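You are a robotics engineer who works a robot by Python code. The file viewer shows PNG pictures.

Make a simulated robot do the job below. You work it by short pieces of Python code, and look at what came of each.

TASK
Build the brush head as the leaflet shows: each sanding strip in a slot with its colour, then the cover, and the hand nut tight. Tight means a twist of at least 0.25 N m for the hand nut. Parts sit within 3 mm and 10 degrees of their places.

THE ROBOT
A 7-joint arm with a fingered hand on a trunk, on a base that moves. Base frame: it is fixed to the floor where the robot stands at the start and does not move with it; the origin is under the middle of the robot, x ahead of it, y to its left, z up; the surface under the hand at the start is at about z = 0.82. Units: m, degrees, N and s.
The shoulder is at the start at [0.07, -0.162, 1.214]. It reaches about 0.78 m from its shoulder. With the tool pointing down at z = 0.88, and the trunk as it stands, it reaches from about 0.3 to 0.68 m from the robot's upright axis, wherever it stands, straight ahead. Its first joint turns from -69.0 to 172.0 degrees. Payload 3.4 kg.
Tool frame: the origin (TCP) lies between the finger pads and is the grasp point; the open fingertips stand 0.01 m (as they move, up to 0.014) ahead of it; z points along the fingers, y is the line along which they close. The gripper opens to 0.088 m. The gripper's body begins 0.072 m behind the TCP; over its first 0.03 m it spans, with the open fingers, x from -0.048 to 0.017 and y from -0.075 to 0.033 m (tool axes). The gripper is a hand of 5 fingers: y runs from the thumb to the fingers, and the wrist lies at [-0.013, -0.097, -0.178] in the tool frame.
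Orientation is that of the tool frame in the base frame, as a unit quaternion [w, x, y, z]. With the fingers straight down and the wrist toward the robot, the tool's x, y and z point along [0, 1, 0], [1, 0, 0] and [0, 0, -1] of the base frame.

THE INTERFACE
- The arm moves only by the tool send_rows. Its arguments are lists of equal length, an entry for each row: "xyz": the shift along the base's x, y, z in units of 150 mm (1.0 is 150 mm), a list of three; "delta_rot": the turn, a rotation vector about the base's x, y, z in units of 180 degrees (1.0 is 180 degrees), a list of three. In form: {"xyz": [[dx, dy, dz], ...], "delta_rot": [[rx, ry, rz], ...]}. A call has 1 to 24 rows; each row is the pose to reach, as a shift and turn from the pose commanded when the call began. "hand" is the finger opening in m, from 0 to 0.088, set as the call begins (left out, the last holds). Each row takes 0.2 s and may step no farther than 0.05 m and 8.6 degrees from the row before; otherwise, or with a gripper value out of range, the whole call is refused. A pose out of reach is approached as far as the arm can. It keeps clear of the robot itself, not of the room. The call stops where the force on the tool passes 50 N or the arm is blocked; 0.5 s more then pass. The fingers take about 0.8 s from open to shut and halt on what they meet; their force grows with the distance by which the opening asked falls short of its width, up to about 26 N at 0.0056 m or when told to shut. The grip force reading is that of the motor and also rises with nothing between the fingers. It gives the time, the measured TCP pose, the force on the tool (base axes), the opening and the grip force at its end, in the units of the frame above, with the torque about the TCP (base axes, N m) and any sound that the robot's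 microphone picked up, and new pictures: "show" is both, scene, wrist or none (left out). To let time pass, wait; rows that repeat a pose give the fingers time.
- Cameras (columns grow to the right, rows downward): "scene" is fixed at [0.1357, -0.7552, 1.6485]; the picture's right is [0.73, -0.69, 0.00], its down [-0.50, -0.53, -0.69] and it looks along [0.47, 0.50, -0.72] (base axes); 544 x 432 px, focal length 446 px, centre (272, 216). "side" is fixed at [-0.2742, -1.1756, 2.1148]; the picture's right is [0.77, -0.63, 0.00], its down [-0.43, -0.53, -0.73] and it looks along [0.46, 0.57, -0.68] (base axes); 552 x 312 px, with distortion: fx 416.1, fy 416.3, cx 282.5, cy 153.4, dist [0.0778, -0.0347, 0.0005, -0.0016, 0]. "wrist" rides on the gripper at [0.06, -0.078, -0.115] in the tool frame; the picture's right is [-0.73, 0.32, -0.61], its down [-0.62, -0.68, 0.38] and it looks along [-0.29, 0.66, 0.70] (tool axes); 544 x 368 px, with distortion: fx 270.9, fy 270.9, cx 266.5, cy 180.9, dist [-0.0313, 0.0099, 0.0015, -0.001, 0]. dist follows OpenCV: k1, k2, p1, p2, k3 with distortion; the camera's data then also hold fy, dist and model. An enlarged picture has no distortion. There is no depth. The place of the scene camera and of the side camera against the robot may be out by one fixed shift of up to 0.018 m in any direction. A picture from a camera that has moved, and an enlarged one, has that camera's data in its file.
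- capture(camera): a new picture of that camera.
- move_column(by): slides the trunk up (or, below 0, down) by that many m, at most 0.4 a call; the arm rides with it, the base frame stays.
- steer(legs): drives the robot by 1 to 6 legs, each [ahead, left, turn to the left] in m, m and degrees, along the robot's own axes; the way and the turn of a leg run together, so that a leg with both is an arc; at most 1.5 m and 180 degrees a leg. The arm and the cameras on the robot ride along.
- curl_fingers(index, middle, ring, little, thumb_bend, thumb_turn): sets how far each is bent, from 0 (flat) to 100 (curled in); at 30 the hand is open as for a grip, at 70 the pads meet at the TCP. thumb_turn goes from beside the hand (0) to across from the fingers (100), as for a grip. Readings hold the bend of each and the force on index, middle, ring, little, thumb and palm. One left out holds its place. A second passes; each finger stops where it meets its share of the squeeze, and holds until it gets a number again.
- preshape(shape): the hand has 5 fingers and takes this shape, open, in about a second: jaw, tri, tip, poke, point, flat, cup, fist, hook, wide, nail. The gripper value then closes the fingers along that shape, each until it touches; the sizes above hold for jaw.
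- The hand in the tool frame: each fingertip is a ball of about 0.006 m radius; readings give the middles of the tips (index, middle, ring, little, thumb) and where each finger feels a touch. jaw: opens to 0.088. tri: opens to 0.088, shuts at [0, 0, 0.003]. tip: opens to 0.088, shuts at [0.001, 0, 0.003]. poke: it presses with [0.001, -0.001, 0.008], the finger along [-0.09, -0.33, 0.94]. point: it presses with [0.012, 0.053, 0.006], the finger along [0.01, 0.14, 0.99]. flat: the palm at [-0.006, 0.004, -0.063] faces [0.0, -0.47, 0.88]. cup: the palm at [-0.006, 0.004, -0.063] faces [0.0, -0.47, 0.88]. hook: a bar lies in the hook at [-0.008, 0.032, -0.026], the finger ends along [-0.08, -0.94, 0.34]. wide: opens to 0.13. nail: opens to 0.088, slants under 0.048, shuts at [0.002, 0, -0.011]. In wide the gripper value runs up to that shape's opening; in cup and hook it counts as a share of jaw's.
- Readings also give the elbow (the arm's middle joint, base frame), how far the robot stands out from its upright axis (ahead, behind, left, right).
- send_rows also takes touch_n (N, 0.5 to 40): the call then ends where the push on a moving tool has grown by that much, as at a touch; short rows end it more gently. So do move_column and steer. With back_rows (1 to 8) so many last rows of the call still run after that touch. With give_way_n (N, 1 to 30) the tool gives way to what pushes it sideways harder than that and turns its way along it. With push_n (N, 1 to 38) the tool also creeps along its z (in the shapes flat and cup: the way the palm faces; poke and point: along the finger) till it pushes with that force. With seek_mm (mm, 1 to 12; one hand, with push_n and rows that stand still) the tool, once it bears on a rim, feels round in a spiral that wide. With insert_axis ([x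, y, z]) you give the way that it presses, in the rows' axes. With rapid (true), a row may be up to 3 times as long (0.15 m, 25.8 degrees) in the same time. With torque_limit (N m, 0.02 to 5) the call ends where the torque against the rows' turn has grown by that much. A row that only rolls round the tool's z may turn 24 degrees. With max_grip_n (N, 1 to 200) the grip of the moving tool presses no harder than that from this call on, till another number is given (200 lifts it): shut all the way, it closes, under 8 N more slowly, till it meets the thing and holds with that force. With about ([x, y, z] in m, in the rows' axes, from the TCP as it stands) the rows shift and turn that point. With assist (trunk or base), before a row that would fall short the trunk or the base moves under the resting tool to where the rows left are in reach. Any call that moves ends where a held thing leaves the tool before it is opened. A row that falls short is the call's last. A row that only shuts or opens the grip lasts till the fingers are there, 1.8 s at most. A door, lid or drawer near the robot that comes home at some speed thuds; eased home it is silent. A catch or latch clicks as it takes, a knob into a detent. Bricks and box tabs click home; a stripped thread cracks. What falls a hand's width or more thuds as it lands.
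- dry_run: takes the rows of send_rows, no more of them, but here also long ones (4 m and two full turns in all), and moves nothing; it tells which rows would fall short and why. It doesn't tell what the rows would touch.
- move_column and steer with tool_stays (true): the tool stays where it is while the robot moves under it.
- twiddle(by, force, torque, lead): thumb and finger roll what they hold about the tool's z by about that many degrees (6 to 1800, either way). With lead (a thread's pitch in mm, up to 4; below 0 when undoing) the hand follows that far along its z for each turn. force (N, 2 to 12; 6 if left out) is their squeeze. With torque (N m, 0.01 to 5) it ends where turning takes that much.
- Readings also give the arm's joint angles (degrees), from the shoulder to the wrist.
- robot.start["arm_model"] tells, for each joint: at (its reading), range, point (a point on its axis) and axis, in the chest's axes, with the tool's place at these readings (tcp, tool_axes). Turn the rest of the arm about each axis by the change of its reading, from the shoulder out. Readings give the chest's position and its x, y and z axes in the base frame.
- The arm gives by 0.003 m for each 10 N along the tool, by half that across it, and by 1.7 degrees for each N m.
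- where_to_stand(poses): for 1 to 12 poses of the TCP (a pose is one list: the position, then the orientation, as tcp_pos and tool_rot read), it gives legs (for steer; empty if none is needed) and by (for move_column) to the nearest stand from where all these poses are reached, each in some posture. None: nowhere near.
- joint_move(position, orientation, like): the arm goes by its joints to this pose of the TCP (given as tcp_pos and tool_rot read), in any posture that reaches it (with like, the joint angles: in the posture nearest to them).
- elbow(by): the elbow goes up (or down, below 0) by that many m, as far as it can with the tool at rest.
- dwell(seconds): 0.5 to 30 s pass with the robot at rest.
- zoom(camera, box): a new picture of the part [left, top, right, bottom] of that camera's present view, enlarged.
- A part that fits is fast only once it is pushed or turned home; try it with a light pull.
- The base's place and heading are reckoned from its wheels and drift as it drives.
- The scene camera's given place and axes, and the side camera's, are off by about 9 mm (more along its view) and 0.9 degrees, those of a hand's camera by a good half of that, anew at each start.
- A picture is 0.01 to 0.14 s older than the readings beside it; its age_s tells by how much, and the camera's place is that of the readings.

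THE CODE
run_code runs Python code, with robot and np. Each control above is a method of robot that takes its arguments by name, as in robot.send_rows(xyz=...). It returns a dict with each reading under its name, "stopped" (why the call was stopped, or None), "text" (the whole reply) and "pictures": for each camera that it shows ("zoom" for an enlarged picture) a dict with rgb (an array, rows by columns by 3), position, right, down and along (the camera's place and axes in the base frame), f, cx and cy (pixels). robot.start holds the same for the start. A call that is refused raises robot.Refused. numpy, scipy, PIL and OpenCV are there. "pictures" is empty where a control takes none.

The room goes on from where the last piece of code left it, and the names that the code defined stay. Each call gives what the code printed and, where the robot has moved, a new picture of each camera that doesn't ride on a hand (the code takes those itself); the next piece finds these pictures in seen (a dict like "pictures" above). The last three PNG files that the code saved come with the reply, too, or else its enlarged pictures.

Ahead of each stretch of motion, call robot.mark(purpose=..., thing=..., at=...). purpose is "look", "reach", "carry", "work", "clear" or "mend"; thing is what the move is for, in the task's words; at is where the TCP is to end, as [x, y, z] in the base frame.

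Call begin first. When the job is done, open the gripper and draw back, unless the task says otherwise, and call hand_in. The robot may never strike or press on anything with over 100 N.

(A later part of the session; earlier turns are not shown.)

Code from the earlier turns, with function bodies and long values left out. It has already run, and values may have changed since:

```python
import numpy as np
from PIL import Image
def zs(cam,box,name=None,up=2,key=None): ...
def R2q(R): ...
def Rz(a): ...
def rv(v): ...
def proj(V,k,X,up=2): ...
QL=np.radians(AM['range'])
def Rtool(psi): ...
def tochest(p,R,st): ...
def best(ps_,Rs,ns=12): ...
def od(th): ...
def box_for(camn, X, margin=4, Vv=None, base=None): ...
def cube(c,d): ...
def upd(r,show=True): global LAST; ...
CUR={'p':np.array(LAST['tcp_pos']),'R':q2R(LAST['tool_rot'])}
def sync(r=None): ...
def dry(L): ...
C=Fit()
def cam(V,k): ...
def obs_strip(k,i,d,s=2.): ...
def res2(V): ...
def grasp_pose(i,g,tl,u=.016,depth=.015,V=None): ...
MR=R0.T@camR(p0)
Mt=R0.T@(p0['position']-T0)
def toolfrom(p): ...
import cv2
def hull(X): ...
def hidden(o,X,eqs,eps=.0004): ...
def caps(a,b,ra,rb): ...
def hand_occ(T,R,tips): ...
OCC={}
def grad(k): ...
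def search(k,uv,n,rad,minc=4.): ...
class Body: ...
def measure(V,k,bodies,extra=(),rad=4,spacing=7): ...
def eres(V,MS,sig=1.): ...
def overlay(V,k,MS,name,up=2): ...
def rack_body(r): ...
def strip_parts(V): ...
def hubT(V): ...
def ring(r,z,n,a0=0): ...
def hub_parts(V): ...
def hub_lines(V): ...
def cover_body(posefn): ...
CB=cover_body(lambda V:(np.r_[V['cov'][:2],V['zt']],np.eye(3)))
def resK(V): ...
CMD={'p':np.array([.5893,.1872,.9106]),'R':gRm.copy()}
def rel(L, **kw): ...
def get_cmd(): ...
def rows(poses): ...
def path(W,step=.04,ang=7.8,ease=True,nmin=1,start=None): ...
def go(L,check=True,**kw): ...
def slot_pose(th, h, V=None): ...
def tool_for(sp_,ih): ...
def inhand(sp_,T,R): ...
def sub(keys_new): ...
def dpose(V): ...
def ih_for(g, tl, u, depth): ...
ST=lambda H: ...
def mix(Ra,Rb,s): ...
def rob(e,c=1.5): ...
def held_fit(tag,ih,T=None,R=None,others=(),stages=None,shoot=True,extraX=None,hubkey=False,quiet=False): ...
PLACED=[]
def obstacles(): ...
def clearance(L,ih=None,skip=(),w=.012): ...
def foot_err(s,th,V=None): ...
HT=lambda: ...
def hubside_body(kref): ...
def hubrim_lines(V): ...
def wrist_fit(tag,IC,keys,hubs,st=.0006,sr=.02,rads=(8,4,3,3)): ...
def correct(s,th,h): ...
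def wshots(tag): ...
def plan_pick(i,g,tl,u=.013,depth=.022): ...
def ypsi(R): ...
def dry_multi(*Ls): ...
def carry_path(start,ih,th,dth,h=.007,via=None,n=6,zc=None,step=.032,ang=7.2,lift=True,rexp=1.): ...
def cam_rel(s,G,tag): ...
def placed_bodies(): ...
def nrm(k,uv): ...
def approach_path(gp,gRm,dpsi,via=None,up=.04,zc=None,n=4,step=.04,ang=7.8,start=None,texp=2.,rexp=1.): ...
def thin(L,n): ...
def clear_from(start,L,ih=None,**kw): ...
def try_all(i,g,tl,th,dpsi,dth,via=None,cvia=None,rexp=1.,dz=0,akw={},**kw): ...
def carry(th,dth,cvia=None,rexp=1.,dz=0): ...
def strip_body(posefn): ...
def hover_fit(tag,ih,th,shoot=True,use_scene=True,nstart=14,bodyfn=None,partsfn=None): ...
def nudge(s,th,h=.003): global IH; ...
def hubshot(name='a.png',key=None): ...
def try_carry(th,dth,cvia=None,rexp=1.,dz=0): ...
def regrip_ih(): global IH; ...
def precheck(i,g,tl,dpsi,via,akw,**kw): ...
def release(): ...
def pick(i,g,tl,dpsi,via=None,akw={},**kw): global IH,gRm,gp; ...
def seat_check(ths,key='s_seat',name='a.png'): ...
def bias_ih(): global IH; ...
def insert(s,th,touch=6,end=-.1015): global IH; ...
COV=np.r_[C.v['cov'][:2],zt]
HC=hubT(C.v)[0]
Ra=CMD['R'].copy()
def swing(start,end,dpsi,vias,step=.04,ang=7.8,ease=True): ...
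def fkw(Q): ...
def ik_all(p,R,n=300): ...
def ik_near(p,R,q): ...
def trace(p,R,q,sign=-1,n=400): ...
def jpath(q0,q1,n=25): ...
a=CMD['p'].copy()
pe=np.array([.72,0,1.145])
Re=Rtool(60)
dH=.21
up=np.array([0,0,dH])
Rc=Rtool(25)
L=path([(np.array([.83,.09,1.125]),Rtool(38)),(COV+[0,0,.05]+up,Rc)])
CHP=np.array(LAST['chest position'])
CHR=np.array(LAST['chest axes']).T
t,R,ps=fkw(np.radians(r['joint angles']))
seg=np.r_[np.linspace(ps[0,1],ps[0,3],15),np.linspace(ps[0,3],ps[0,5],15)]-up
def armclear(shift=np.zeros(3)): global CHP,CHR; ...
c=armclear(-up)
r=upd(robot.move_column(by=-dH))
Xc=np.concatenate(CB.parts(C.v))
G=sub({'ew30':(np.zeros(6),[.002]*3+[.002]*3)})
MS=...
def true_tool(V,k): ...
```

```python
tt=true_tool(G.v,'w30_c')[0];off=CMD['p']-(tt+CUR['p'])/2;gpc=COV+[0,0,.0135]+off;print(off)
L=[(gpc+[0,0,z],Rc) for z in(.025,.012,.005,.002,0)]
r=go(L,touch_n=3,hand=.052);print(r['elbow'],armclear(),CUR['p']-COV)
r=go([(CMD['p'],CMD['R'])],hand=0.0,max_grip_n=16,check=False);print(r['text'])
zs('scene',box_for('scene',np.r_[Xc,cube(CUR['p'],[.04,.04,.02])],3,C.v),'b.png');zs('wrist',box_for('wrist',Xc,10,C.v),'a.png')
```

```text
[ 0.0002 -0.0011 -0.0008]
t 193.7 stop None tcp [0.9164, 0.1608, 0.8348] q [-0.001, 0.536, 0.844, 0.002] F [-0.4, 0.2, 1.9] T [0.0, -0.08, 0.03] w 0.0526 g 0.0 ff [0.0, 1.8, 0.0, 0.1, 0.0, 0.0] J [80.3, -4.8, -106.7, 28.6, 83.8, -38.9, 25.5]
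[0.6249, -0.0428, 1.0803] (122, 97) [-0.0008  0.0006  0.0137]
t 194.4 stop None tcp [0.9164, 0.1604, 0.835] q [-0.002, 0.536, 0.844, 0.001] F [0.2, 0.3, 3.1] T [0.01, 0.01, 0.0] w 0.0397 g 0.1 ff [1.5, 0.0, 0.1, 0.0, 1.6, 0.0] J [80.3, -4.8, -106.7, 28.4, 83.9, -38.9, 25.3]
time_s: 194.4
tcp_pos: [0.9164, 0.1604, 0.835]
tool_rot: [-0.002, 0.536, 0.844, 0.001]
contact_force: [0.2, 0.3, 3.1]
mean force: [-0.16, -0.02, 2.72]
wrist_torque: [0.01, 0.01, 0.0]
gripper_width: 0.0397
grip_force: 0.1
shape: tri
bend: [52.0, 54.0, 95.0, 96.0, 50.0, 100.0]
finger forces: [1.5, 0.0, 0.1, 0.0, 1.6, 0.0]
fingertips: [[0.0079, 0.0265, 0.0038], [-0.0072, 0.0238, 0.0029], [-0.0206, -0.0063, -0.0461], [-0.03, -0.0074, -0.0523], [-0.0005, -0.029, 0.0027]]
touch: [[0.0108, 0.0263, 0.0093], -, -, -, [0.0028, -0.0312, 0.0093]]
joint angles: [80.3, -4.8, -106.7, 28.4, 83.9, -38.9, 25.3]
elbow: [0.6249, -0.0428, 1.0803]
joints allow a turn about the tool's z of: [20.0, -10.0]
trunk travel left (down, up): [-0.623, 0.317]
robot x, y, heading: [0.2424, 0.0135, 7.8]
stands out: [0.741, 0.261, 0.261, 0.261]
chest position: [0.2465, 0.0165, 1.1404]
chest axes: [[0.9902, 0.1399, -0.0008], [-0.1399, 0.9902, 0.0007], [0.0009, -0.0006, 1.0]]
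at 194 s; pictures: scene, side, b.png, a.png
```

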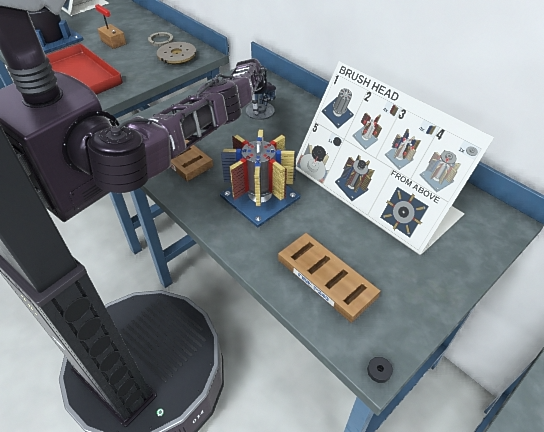

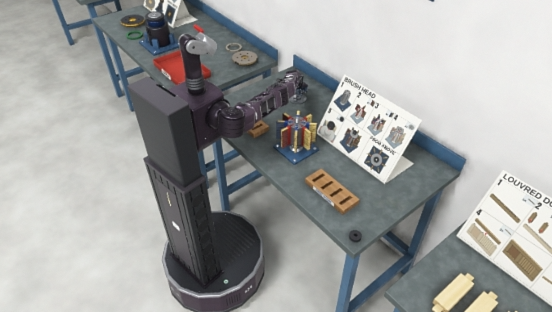

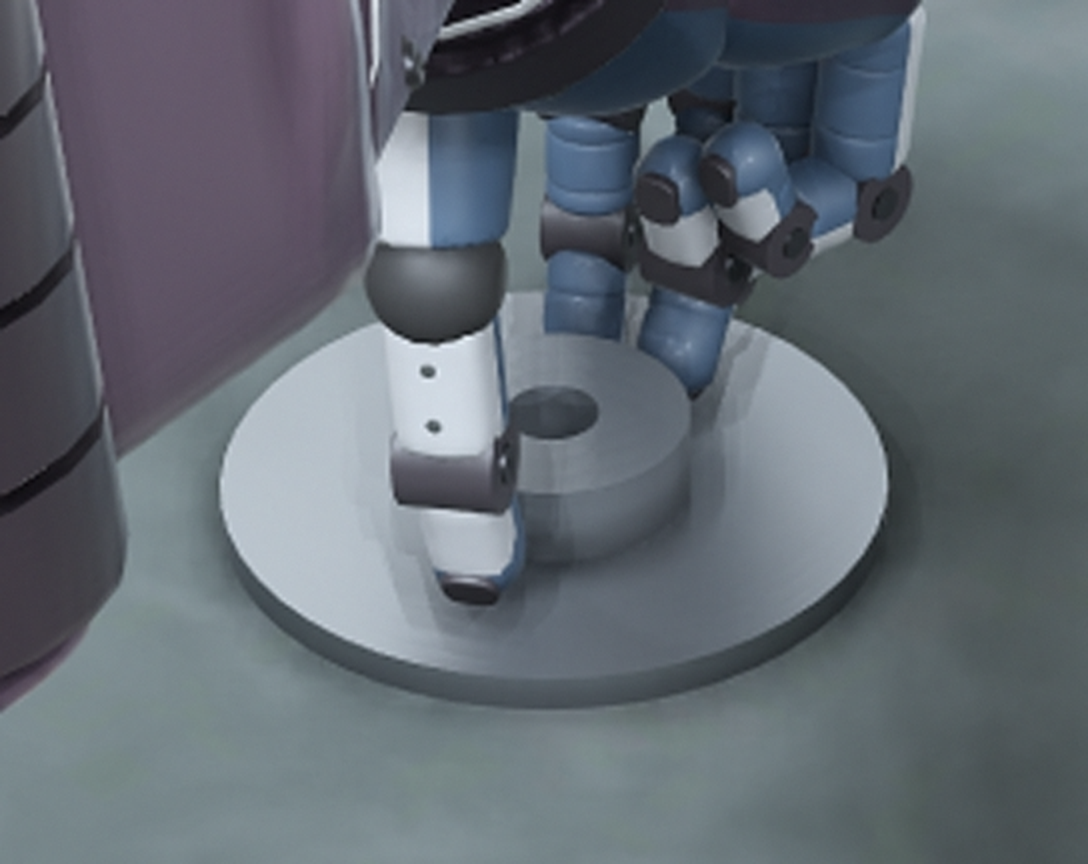

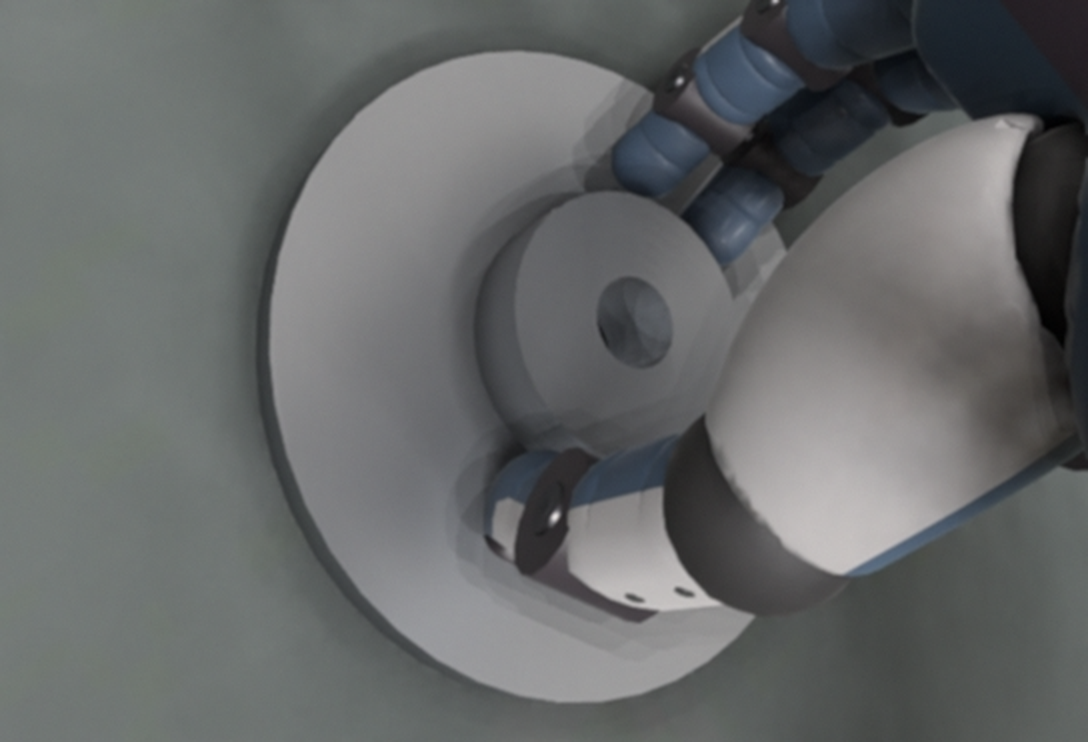

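```python
import inspect
print(LAST['text'][:2500])
X=np.array([COV+[.06,0,0],COV+[-.06,0,0],COV+[0,.06,0],COV+[0,-.06,0],COV+[0,0,.05]])
zs('wrist',box_for('wrist',X,12,C.v),'a.png',key='wcg_0')
zs('scene',box_for('scene',X,10,C.v),'b.png',key='s_cg0')
print(C.v['covd'],C.v['cov'])
```

```text
time_s: 194.4
tcp_pos: [0.9164, 0.1604, 0.835]
tool_rot: [-0.002, 0.536, 0.844, 0.001]
contact_force: [0.2, 0.3, 3.1]
mean force: [-0.16, -0.02, 2.72]
wrist_torque: [0.01, 0.01, 0.0]
gripper_width: 0.0397
grip_force: 0.1
shape: tri
bend: [52.0, 54.0, 95.0, 96.0, 50.0, 100.0]
finger forces: [1.5, 0.0, 0.1, 0.0, 1.6, 0.0]
fingertips: [[0.0079, 0.0265, 0.0038], [-0.0072, 0.0238, 0.0029], [-0.0206, -0.0063, -0.0461], [-0.03, -0.0074, -0.0523], [-0.0005, -0.029, 0.0027]]
touch: [[0.0108, 0.0263, 0.0093], -, -, -, [0.0028, -0.0312, 0.0093]]
joint angles: [80.3, -4.8, -106.7, 28.4, 83.9, -38.9, 25.3]
elbow: [0.6249, -0.0428, 1.0803]
joints allow a turn about the tool's z of: [20.0, -10.0]
trunk travel left (down, up): [-0.623, 0.317]
robot x, y, heading: [0.2424, 0.0135, 7.8]
stands out: [0.741, 0.261, 0.261, 0.261]
chest position: [0.2465, 0.0165, 1.1404]
chest axes: [[0.9902, 0.1399, -0.0008], [-0.1399, 0.9902, 0.0007], [0.0009, -0.0006, 1.0]]
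[0.046  0.019  0.0063 0.0048] [0.9172 0.1602 0.0158]
at 194 s; pictures: a.png, b.png
```

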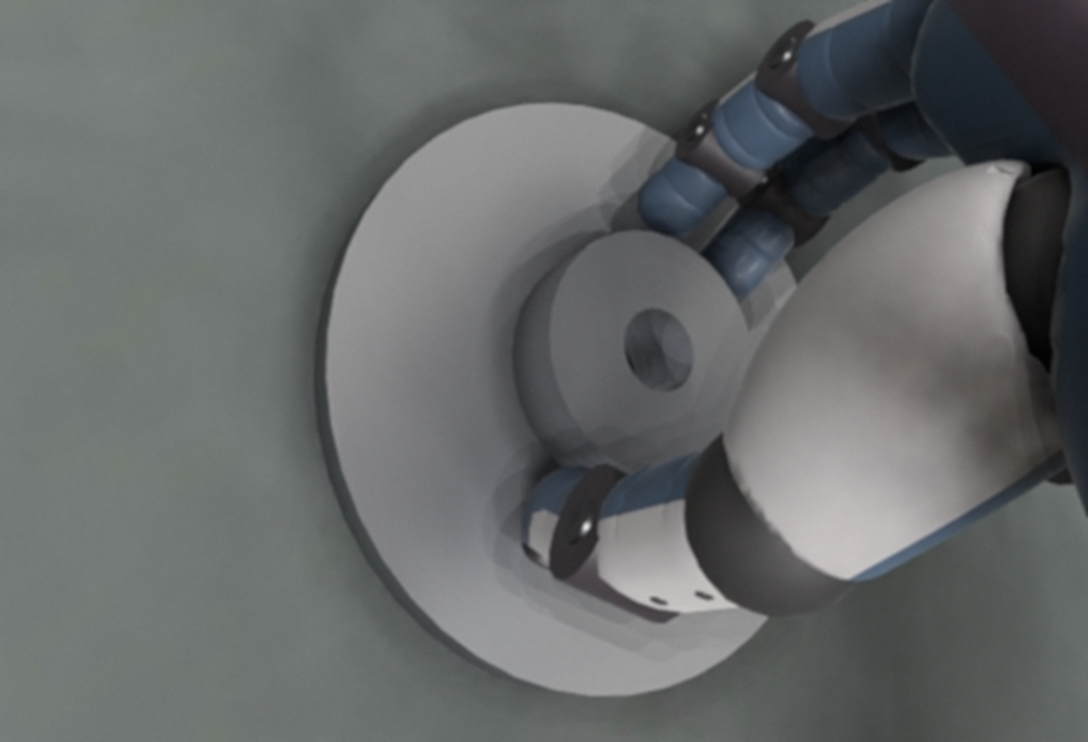

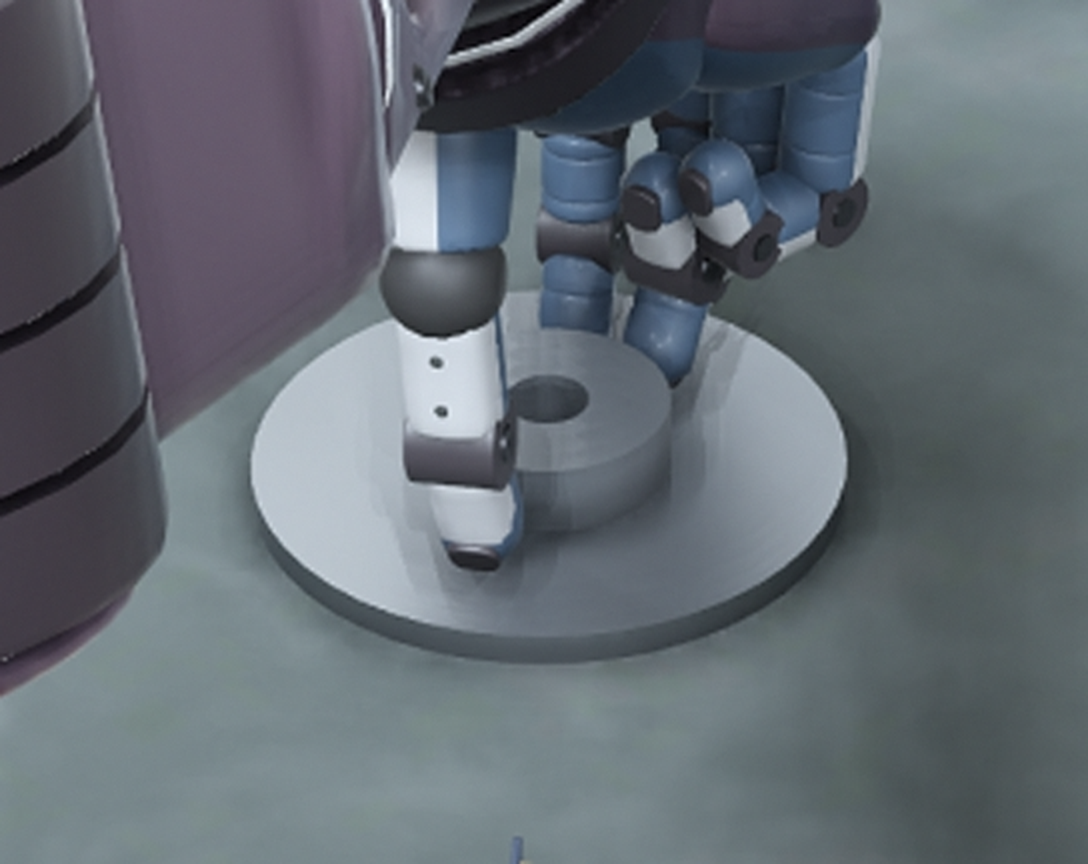

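```python
pg=CMD['p'].copy();pg[2]=0.8362
robot.mark(purpose='reach',thing='cover',at=[float(a) for a in pg])
r=go([(pg,CMD['R'])]*4,hand=0.0,max_grip_n=16,check=False)
print(r['fingertips'],r['touch'],r.get('mean force'))
```

```text
t 196.6 stop None tcp [0.9176, 0.1589, 0.8372] q [-0.001, 0.536, 0.844, 0.001] F [-0.2, -0.5, -1.6] T [-0.01, 0.03, 0.01] w 0.0282 g 11.3 ff [5.0, 5.9, 0.0, 0.0, 10.4, 0.0] J [80.9, -3.9, -107.2, 30.7, 83.1, -39.1, 27.2]
[[0.0087, 0.0181, 0.0025], [-0.0071, 0.0195, 0.0028], [-0.0214, -0.005, -0.0542], [-0.0315, -0.0057, -0.0582], [-0.0003, -0.0238, 0.0013]] [[0.0054, 0.0154, 0.003], [-0.0064, 0.0155, 0.0035], None, None, [-0.001, -0.0198, 0.0026]] [0.09, 0.14, -1.1]
at 197 s; pictures: scene, side
```

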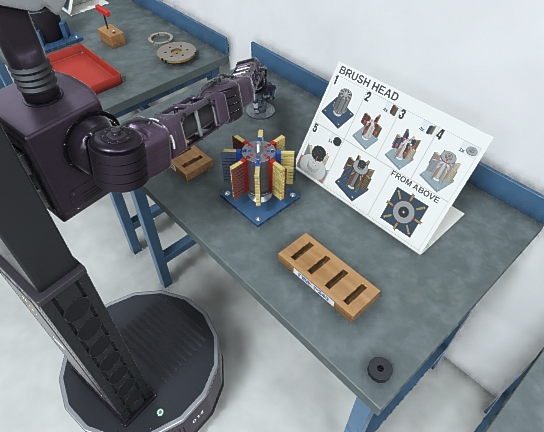

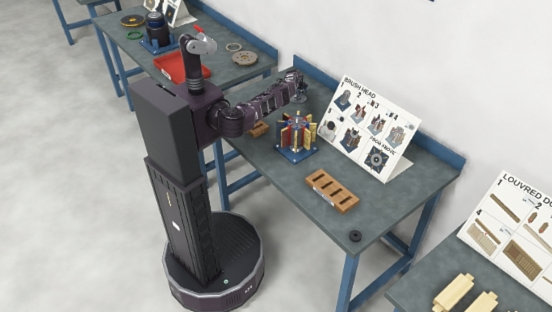

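```python
X=np.array([COV+[.06,0,0],COV+[-.06,0,0],COV+[0,.06,0],COV+[0,-.06,0],COV+[0,0,.05]])
zs('wrist',box_for('wrist',X,12,C.v),'a.png',key='wcg_1')
zs('scene',box_for('scene',X,10,C.v),'b.png',key='s_cg1')
zs('scene',[295,55,500,260],'c.png')
print(LAST['text'][:1500])
```

```text
time_s: 196.6
tcp_pos: [0.9176, 0.1589, 0.8372]
tool_rot: [-0.001, 0.536, 0.844, 0.001]
contact_force: [-0.2, -0.5, -1.6]
mean force: [0.09, 0.14, -1.1]
wrist_torque: [-0.01, 0.03, 0.01]
gripper_width: 0.0282
grip_force: 11.3
shape: tri
bend: [59.0, 59.0, 100.0, 100.0, 55.0, 100.0]
finger forces: [5.0, 5.9, 0.0, 0.0, 10.4, 0.0]
fingertips: [[0.0087, 0.0181, 0.0025], [-0.0071, 0.0195, 0.0028], [-0.0214, -0.005, -0.0542], [-0.0315, -0.0057, -0.0582], [-0.0003, -0.0238, 0.0013]]
touch: [[0.0054, 0.0154, 0.003], [-0.0064, 0.0155, 0.0035], -, -, [-0.001, -0.0198, 0.0026]]
joint angles: [80.9, -3.9, -107.2, 30.7, 83.1, -39.1, 27.2]
elbow: [0.6284, -0.0433, 1.0826]
joints allow a turn about the tool's z of: [30.0, -10.0]
trunk travel left (down, up): [-0.623, 0.317]
robot x, y, heading: [0.2424, 0.0135, 7.8]
stands out: [0.738, 0.261, 0.261, 0.261]
chest position: [0.2472, 0.0166, 1.1404]
chest axes: [[0.9902, 0.14, -0.0016], [-0.14, 0.9902, 0.0007], [0.0016, -0.0005, 1.0]]
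at 197 s; pictures: a.png, b.png, c.png
```

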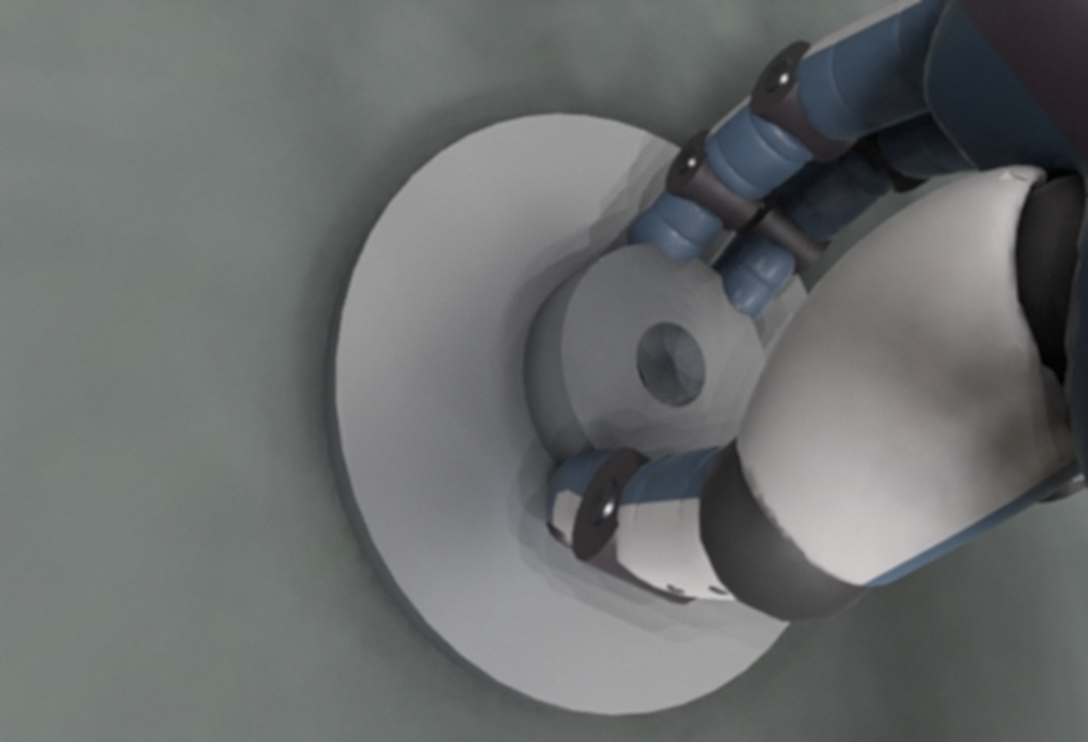

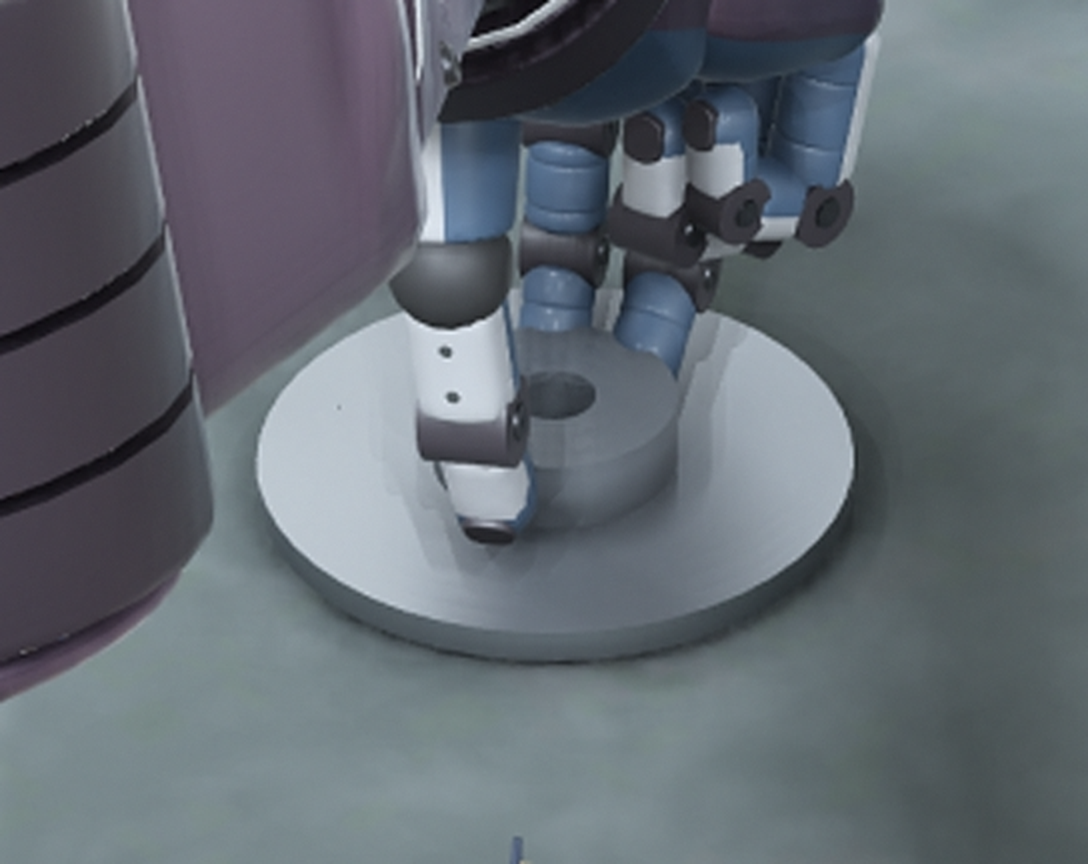

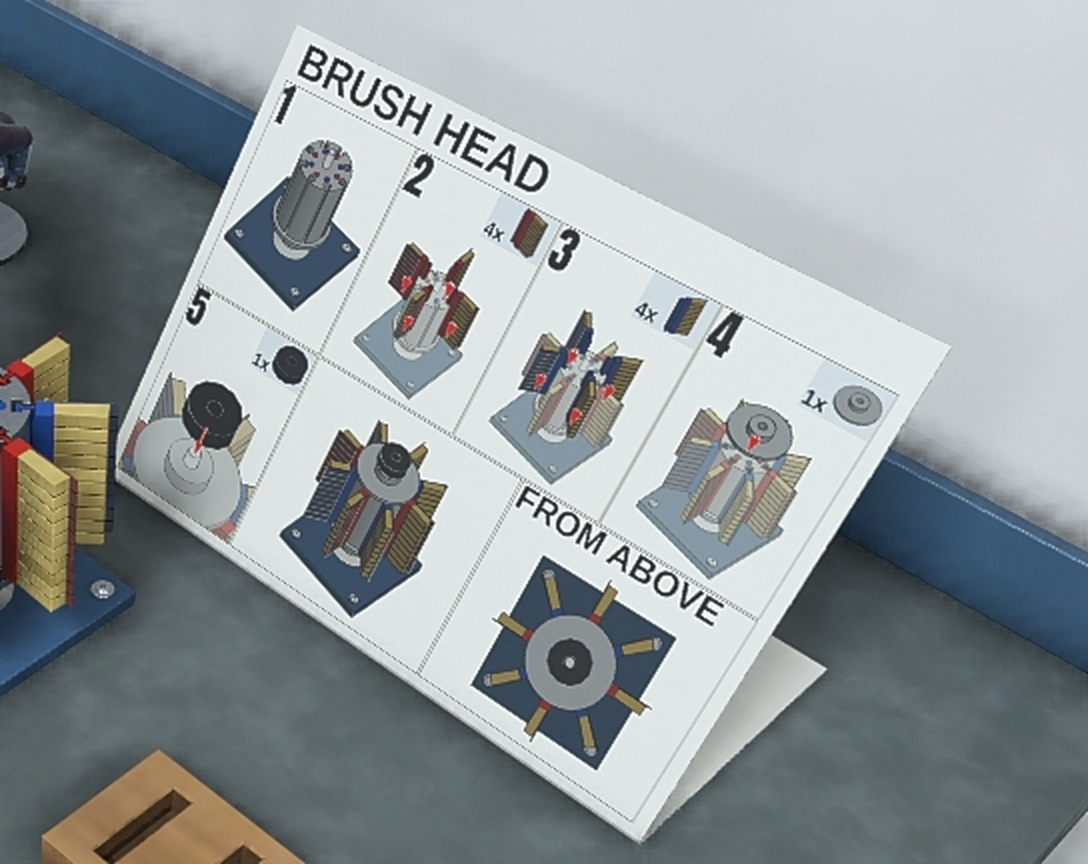

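```python
robot.mark(purpose='carry',thing='cover',at=[float(HC[0]),float(HC[1]),float(HC[2]+.016)])
p=CMD['p']
r=go([(p+[0,0,.004],CMD['R']),(p+[0,0,.012],CMD['R']),(p+[0,0,.02],CMD['R'])])
print(r['fingertips'],r['touch'])
X=np.array([COV+[.06,0,0],COV+[-.06,0,0],COV+[0,.06,0],COV+[0,-.06,0],COV+[0,0,.05]])+[0,0,.02]
zs('wrist',box_for('wrist',X,12,C.v),'a.png',key='wcg_2')
zs('scene',box_for('scene',X,10,C.v),'b.png',key='s_cg2')
```

```text
t 197.7 stop None tcp [0.9176, 0.1591, 0.8562] q [-0.001, 0.536, 0.844, 0.001] F [0.0, 0.2, -1.2] T [0.0, 0.02, 0.0] w 0.0268 g 15.9 ff [6.7, 7.6, 0.0, 0.0, 13.7, 0.1] J [81.3, -1.5, -98.6, 35.3, 74.4, -43.9, 29.0]
[[0.008, 0.0187, 0.005], [-0.0082, 0.0172, 0.0031], [-0.0207, -0.0043, -0.0548], [-0.0313, -0.0037, -0.0593], [-0.0002, -0.0227, 0.0017]] [[0.0054, 0.0151, 0.0029], [-0.0065, 0.0147, 0.0028], None, None, [-0.0011, -0.0202, 0.0024]]
at 198 s; pictures: scene, side, a.png, b.png
```

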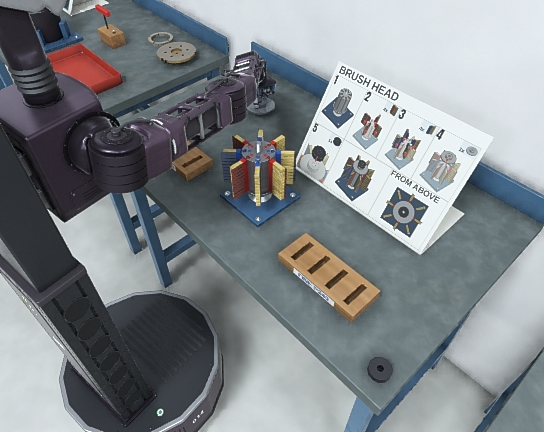

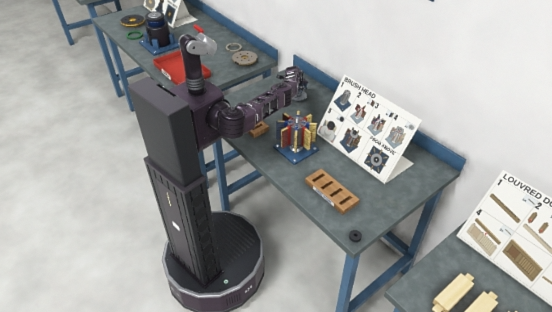

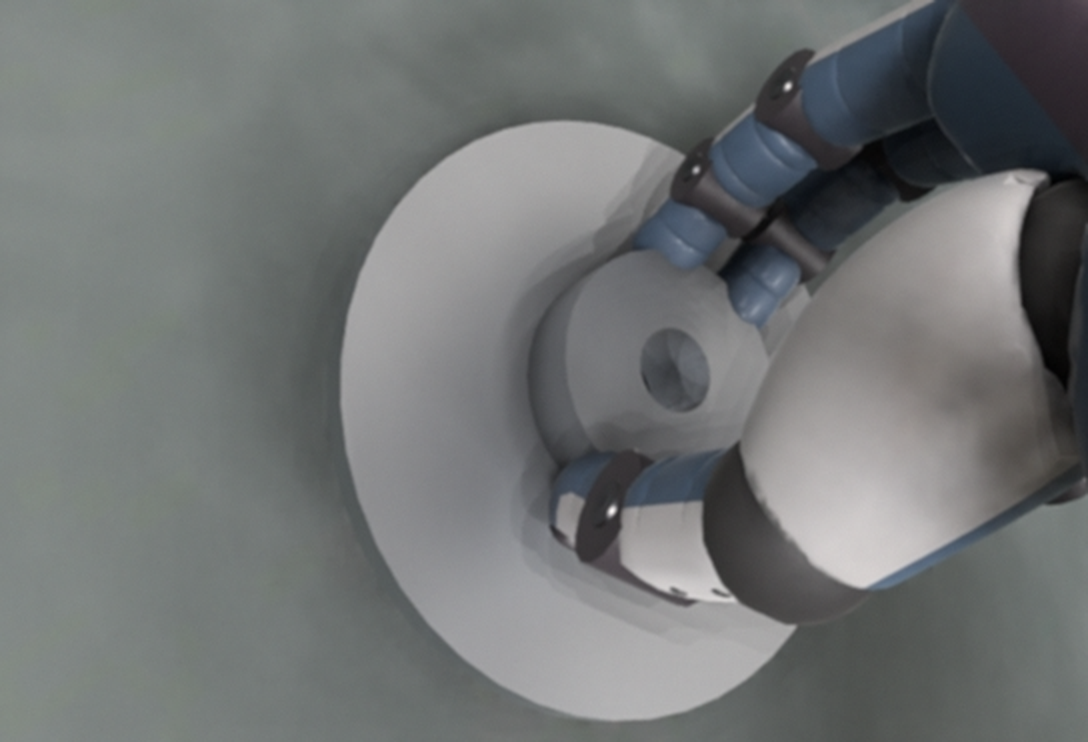

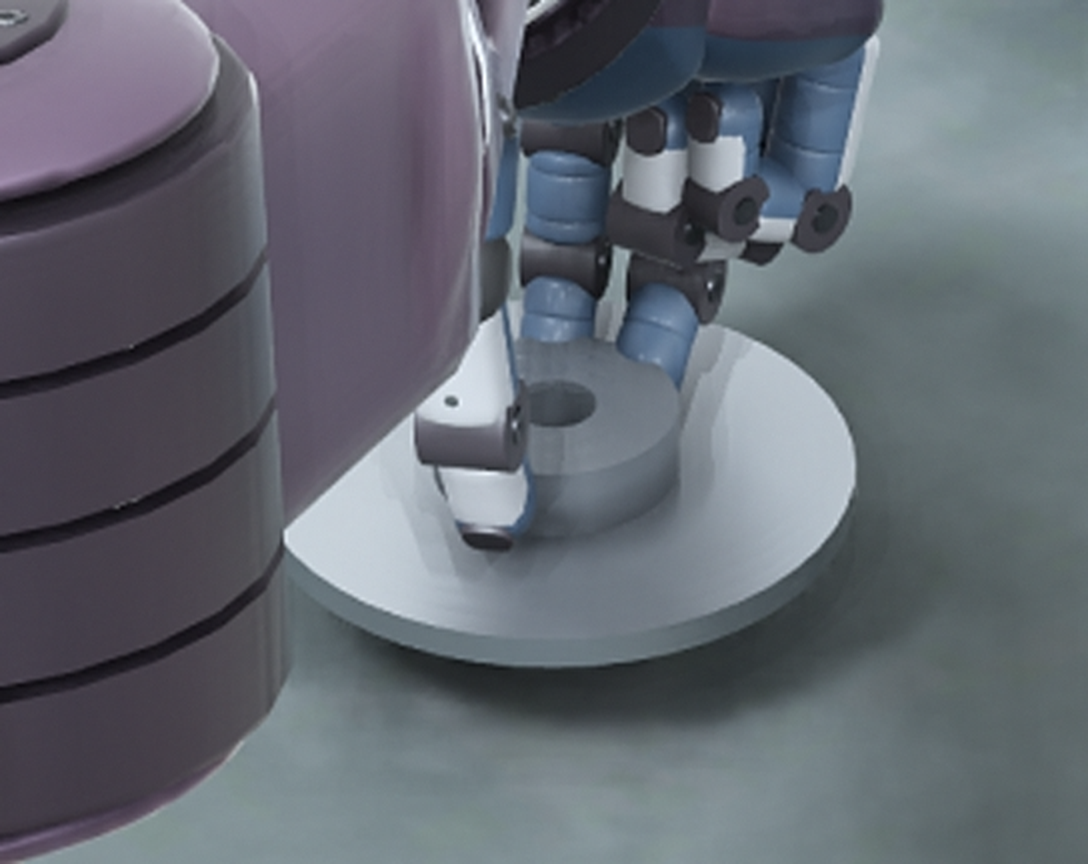

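```python
def fit_held(keys,ih,bodyfn,extra=[],sp=.003,sr=.06,rads=(14,9,5,3,2.5),names=('a.png','b.png')):
    T,R=CUR['p'],CUR['R'];t0_,R0_=T+R@ih[0],R@ih[1];piv=R0_.T@(T-t0_)
    def fn(V): Q=rv(V['hr'])@R0_;return V['hp']+R0_@piv-Q@piv,Q
    B=bodyfn(fn);G=sub({'hp':(t0_,sp),'hr':([0,0,0],sr)})
    for k in keys: OCC[k]=hand_occ(T,R,LAST['fingertips'])
    for rad in rads:
        MS=[m for k in keys for m in measure(G.v,k,[B]+extra,rad=rad,spacing=8)]
        G.solve(lambda V:rob(eres(V,MS),max(1,rad/3))/2,keys=['hp','hr'],loss='linear',nfev=8)
    for k,n in zip(keys,names): overlay(G.v,k,MS,n)
    e=eres(G.v,MS);s=fn(G.v);ih2=inhand(s,T,R)
    print('inl',round(np.mean(np.abs(e)<1),2),'n',len(e),'in hand mm',ih2[0]*1000,'axis in tool',np.degrees(ih2[1][:,2]))
    return ih2
ihC0=(np.array([0,-.0022,.0165]),CMD['R'].T@np.eye(3))
ihC=fit_held(['wcg_2'],ihC0,cover_body)
for psi in (25,45,60,75,90):
  for cz in (1.3,1.33,1.36,1.4):
    pass
```

```text
inl 0.96 n 111 in hand mm [-2.4455 -2.4981 15.9213] axis in tool [  0.3966   0.2975 -57.2936]
at 198 s; pictures: a.png
```

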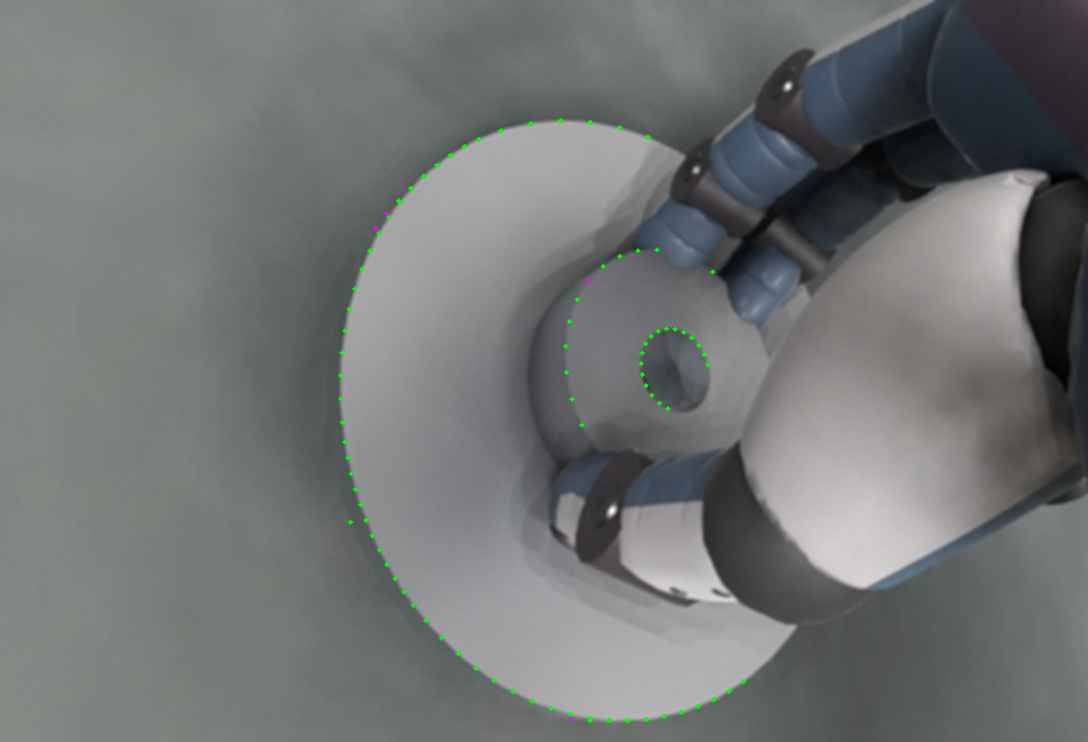

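```python
for H in (1.27,1.30,1.33,1.36,1.40):
    st=(0.2465,0.0165,8.0,H);out=[]
    for psi in (0,15,30,45,60,75,90):
        pp=[tochest(HC+[0,0,z],Rtool(psi),st) for z in (0.06,0.016)]
        Q,m=best(np.array([a for a,b in pp]),np.array([b for a,b in pp]))
        out.append(round(float(np.degrees(m.min()) if abs(m.min())<1.6 else m.min()),1))
    print(H,out)
print(np.degrees(QL))
```

```text
1.27 [13.7, 2.2, 5.8, 10.7, 16.5, 22.6, 27.0]
1.3 [2.2, 4.1, 7.7, 12.5, 18.2, 24.2, 29.4]
1.33 [5.0, 6.8, 10.2, 14.9, 20.5, 26.4, 28.9]
1.36 [8.4, 10.1, 13.4, 18.0, 23.4, 29.3, 35.2]
1.4 [13.1, 4.3, 16.5, 23.0, 28.3, 31.7, 39.9]
[[ -66.  170.]
 [ -23.  147.]
 [-147.  147.]
 [   2.  144.]
 [-164.  164.]
 [ -81.   81.]
 [-172.  172.]]
at 198 s; pictures: none, as the robot has not moved
```

```python
p=CMD['p']
r=go([(p+[0,0,.01],CMD['R']),(p+[0,0,.022],CMD['R'])],max_grip_n=12)
r=upd(robot.move_column(by=0.19));sync();CMD['p']=get_cmd();print(CMD['p'],r['chest position'],r['fingertips'],r['touch'])
Rh=Rtool(58)
ihV=(ihC[0],Rh.T@np.eye(3))
Th=HC+[0,0,.032+.009]-Rh@ihC[0]
L=swing((CMD['p'],CMD['R']),(Th,Rh),33,[(0.79,0.015,1.075,.5),(Th[0]+.015,Th[1]+.017,1.052,.92)],step=.035)
print(len(L),dry(L),Th,armclear())
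for l in L: print(l[0])
```

```text
t 198.6 stop None tcp [0.9173, 0.1591, 0.8784] q [-0.001, 0.536, 0.844, 0.001] F [-0.1, -0.3, -1.4] T [-0.05, -0.04, 0.02] w 0.0265 g 12.4 ff [6.2, 7.0, 0.1, 0.0, 11.8, 0.0] J [83.6, 0.0, -97.9, 38.5, 74.1, -46.3, 30.3]
t 201.4 stop None tcp [0.918, 0.1582, 1.0674] q [-0.001, 0.536, 0.844, 0.001] F [0.5, -0.1, -0.4] T [0.01, 0.0, 0.01] w 0.0271 g 11.7 ff [5.3, 7.3, 0.0, 0.0, 11.6, 0.1] J [83.9, 0.0, -98.8, 38.6, 75.1, -46.1, 30.3]
[0.9175 0.1591 1.0677] [0.2471, 0.0163, 1.3267] [[0.0068, 0.0184, 0.0033], [-0.0073, 0.0183, 0.0021], [-0.0221, -0.0047, -0.0549], [-0.0313, -0.0037, -0.0593], [-0.0002, -0.0243, 0.0014]] [[0.006, 0.0147, 0.0035], [-0.007, 0.0147, 0.0036], None, None, [-0.001, -0.0196, 0.0018]]
13 OK [ 0.6623 -0.1258  1.0334] (289, 302)
[0.9058 0.1456 1.0696]
[0.8843 0.1211 1.0721]
[0.8627 0.0967 1.0737]
[0.8411 0.0722 1.0745]
[0.8194 0.0478 1.0749]
[0.7976 0.0235 1.075 ]
[ 0.7758 -0.0008  1.0746]
[ 0.7538 -0.0248  1.0727]
[ 0.7319 -0.0488  1.0692]
[ 0.7101 -0.0726  1.064 ]
[ 0.6887 -0.0961  1.0569]
[ 0.6692 -0.118   1.0438]
[ 0.6623 -0.1258  1.0334]
at 201 s; pictures: scene, side
```

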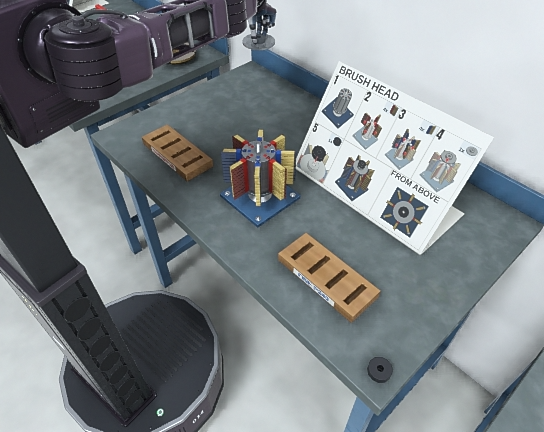

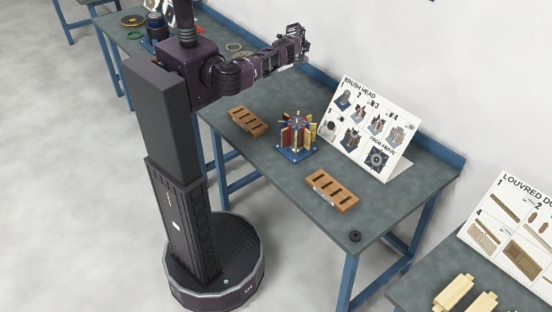

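```python
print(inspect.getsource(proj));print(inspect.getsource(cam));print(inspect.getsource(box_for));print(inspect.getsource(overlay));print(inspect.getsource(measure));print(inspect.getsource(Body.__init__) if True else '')
X=np.array([HC+[.03,0,0],HC+[-.03,0,0],HC+[0,.03,0],HC+[0,-.03,0],HC+[0,0,.04]])
p=zs('scene',box_for('scene',X,2,C.v),key='s_stud')
im=np.array(Image.fromarray(p['rgb']).resize((p['rgb'].shape[1]*2,p['rgb'].shape[0]*2),Image.LANCZOS))
im2=im.copy()
for z in (0,.016,.030,.032):
    for u in proj(C.v,'s_stud',HC+ring(.006,z,16)): cv2.circle(im2,(int(round(u[0])),int(round(u[1]))),1,(0,255,0),-1)
Image.fromarray(im).save('a.png');Image.fromarray(im2).save('b.png')
```

```text
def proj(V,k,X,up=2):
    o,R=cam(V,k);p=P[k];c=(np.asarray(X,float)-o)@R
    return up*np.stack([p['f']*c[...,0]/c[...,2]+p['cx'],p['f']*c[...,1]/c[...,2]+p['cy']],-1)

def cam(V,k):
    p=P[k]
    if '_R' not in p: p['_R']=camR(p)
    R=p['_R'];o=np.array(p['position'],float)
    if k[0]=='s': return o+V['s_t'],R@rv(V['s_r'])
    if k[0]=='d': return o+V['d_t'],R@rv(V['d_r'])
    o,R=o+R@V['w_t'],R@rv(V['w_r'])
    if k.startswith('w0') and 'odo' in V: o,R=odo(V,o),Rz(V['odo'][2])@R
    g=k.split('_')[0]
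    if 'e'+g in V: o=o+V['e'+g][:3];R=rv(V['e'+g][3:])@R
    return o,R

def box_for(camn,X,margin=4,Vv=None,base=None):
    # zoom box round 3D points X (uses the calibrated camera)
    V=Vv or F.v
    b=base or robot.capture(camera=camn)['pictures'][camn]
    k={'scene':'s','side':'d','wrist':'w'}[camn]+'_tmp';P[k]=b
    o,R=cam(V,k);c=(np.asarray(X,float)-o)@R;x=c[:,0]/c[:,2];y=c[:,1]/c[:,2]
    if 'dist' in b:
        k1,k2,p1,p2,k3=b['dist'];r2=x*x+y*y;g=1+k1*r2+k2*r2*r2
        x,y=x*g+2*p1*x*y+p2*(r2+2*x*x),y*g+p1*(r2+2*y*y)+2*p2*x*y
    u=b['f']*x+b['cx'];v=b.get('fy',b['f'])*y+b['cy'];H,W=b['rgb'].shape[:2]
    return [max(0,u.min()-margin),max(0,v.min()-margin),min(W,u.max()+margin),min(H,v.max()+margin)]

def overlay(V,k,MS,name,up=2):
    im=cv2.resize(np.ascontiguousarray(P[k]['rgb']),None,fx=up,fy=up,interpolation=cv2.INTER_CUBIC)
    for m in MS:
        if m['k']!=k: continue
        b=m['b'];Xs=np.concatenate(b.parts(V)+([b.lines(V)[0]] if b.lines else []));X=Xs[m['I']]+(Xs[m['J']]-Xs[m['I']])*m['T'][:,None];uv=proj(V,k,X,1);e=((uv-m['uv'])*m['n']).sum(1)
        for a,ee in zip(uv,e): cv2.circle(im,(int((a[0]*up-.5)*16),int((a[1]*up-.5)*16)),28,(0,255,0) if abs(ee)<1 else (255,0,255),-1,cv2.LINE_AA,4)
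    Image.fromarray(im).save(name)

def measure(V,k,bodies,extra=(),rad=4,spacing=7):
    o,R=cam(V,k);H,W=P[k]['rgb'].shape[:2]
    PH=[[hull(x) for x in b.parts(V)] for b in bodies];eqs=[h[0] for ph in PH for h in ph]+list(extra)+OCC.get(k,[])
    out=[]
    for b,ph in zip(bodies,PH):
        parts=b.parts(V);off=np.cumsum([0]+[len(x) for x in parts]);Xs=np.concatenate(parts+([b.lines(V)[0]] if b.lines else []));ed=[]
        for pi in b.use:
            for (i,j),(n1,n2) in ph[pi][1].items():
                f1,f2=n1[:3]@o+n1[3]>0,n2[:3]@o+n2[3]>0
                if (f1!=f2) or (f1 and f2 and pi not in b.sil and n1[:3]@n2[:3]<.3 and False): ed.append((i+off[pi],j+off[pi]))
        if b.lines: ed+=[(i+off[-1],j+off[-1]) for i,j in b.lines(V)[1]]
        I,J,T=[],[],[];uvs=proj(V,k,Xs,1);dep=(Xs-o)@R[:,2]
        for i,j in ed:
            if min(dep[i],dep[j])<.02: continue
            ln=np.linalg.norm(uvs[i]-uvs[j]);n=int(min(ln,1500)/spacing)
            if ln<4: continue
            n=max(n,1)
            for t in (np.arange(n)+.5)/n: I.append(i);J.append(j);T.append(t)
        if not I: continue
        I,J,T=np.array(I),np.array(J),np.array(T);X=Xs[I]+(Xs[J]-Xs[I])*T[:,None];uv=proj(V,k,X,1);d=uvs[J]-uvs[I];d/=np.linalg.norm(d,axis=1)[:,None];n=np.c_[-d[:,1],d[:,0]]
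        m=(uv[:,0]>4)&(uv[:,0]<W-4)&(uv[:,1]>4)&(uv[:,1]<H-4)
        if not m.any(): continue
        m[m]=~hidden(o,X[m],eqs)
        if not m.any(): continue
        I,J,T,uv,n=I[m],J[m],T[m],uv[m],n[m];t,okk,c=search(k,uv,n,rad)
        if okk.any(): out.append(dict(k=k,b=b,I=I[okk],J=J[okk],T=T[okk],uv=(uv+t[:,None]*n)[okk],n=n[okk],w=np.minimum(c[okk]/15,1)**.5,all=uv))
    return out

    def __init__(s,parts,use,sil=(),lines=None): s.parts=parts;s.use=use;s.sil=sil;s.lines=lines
at 201 s; pictures: a.png, b.png
```

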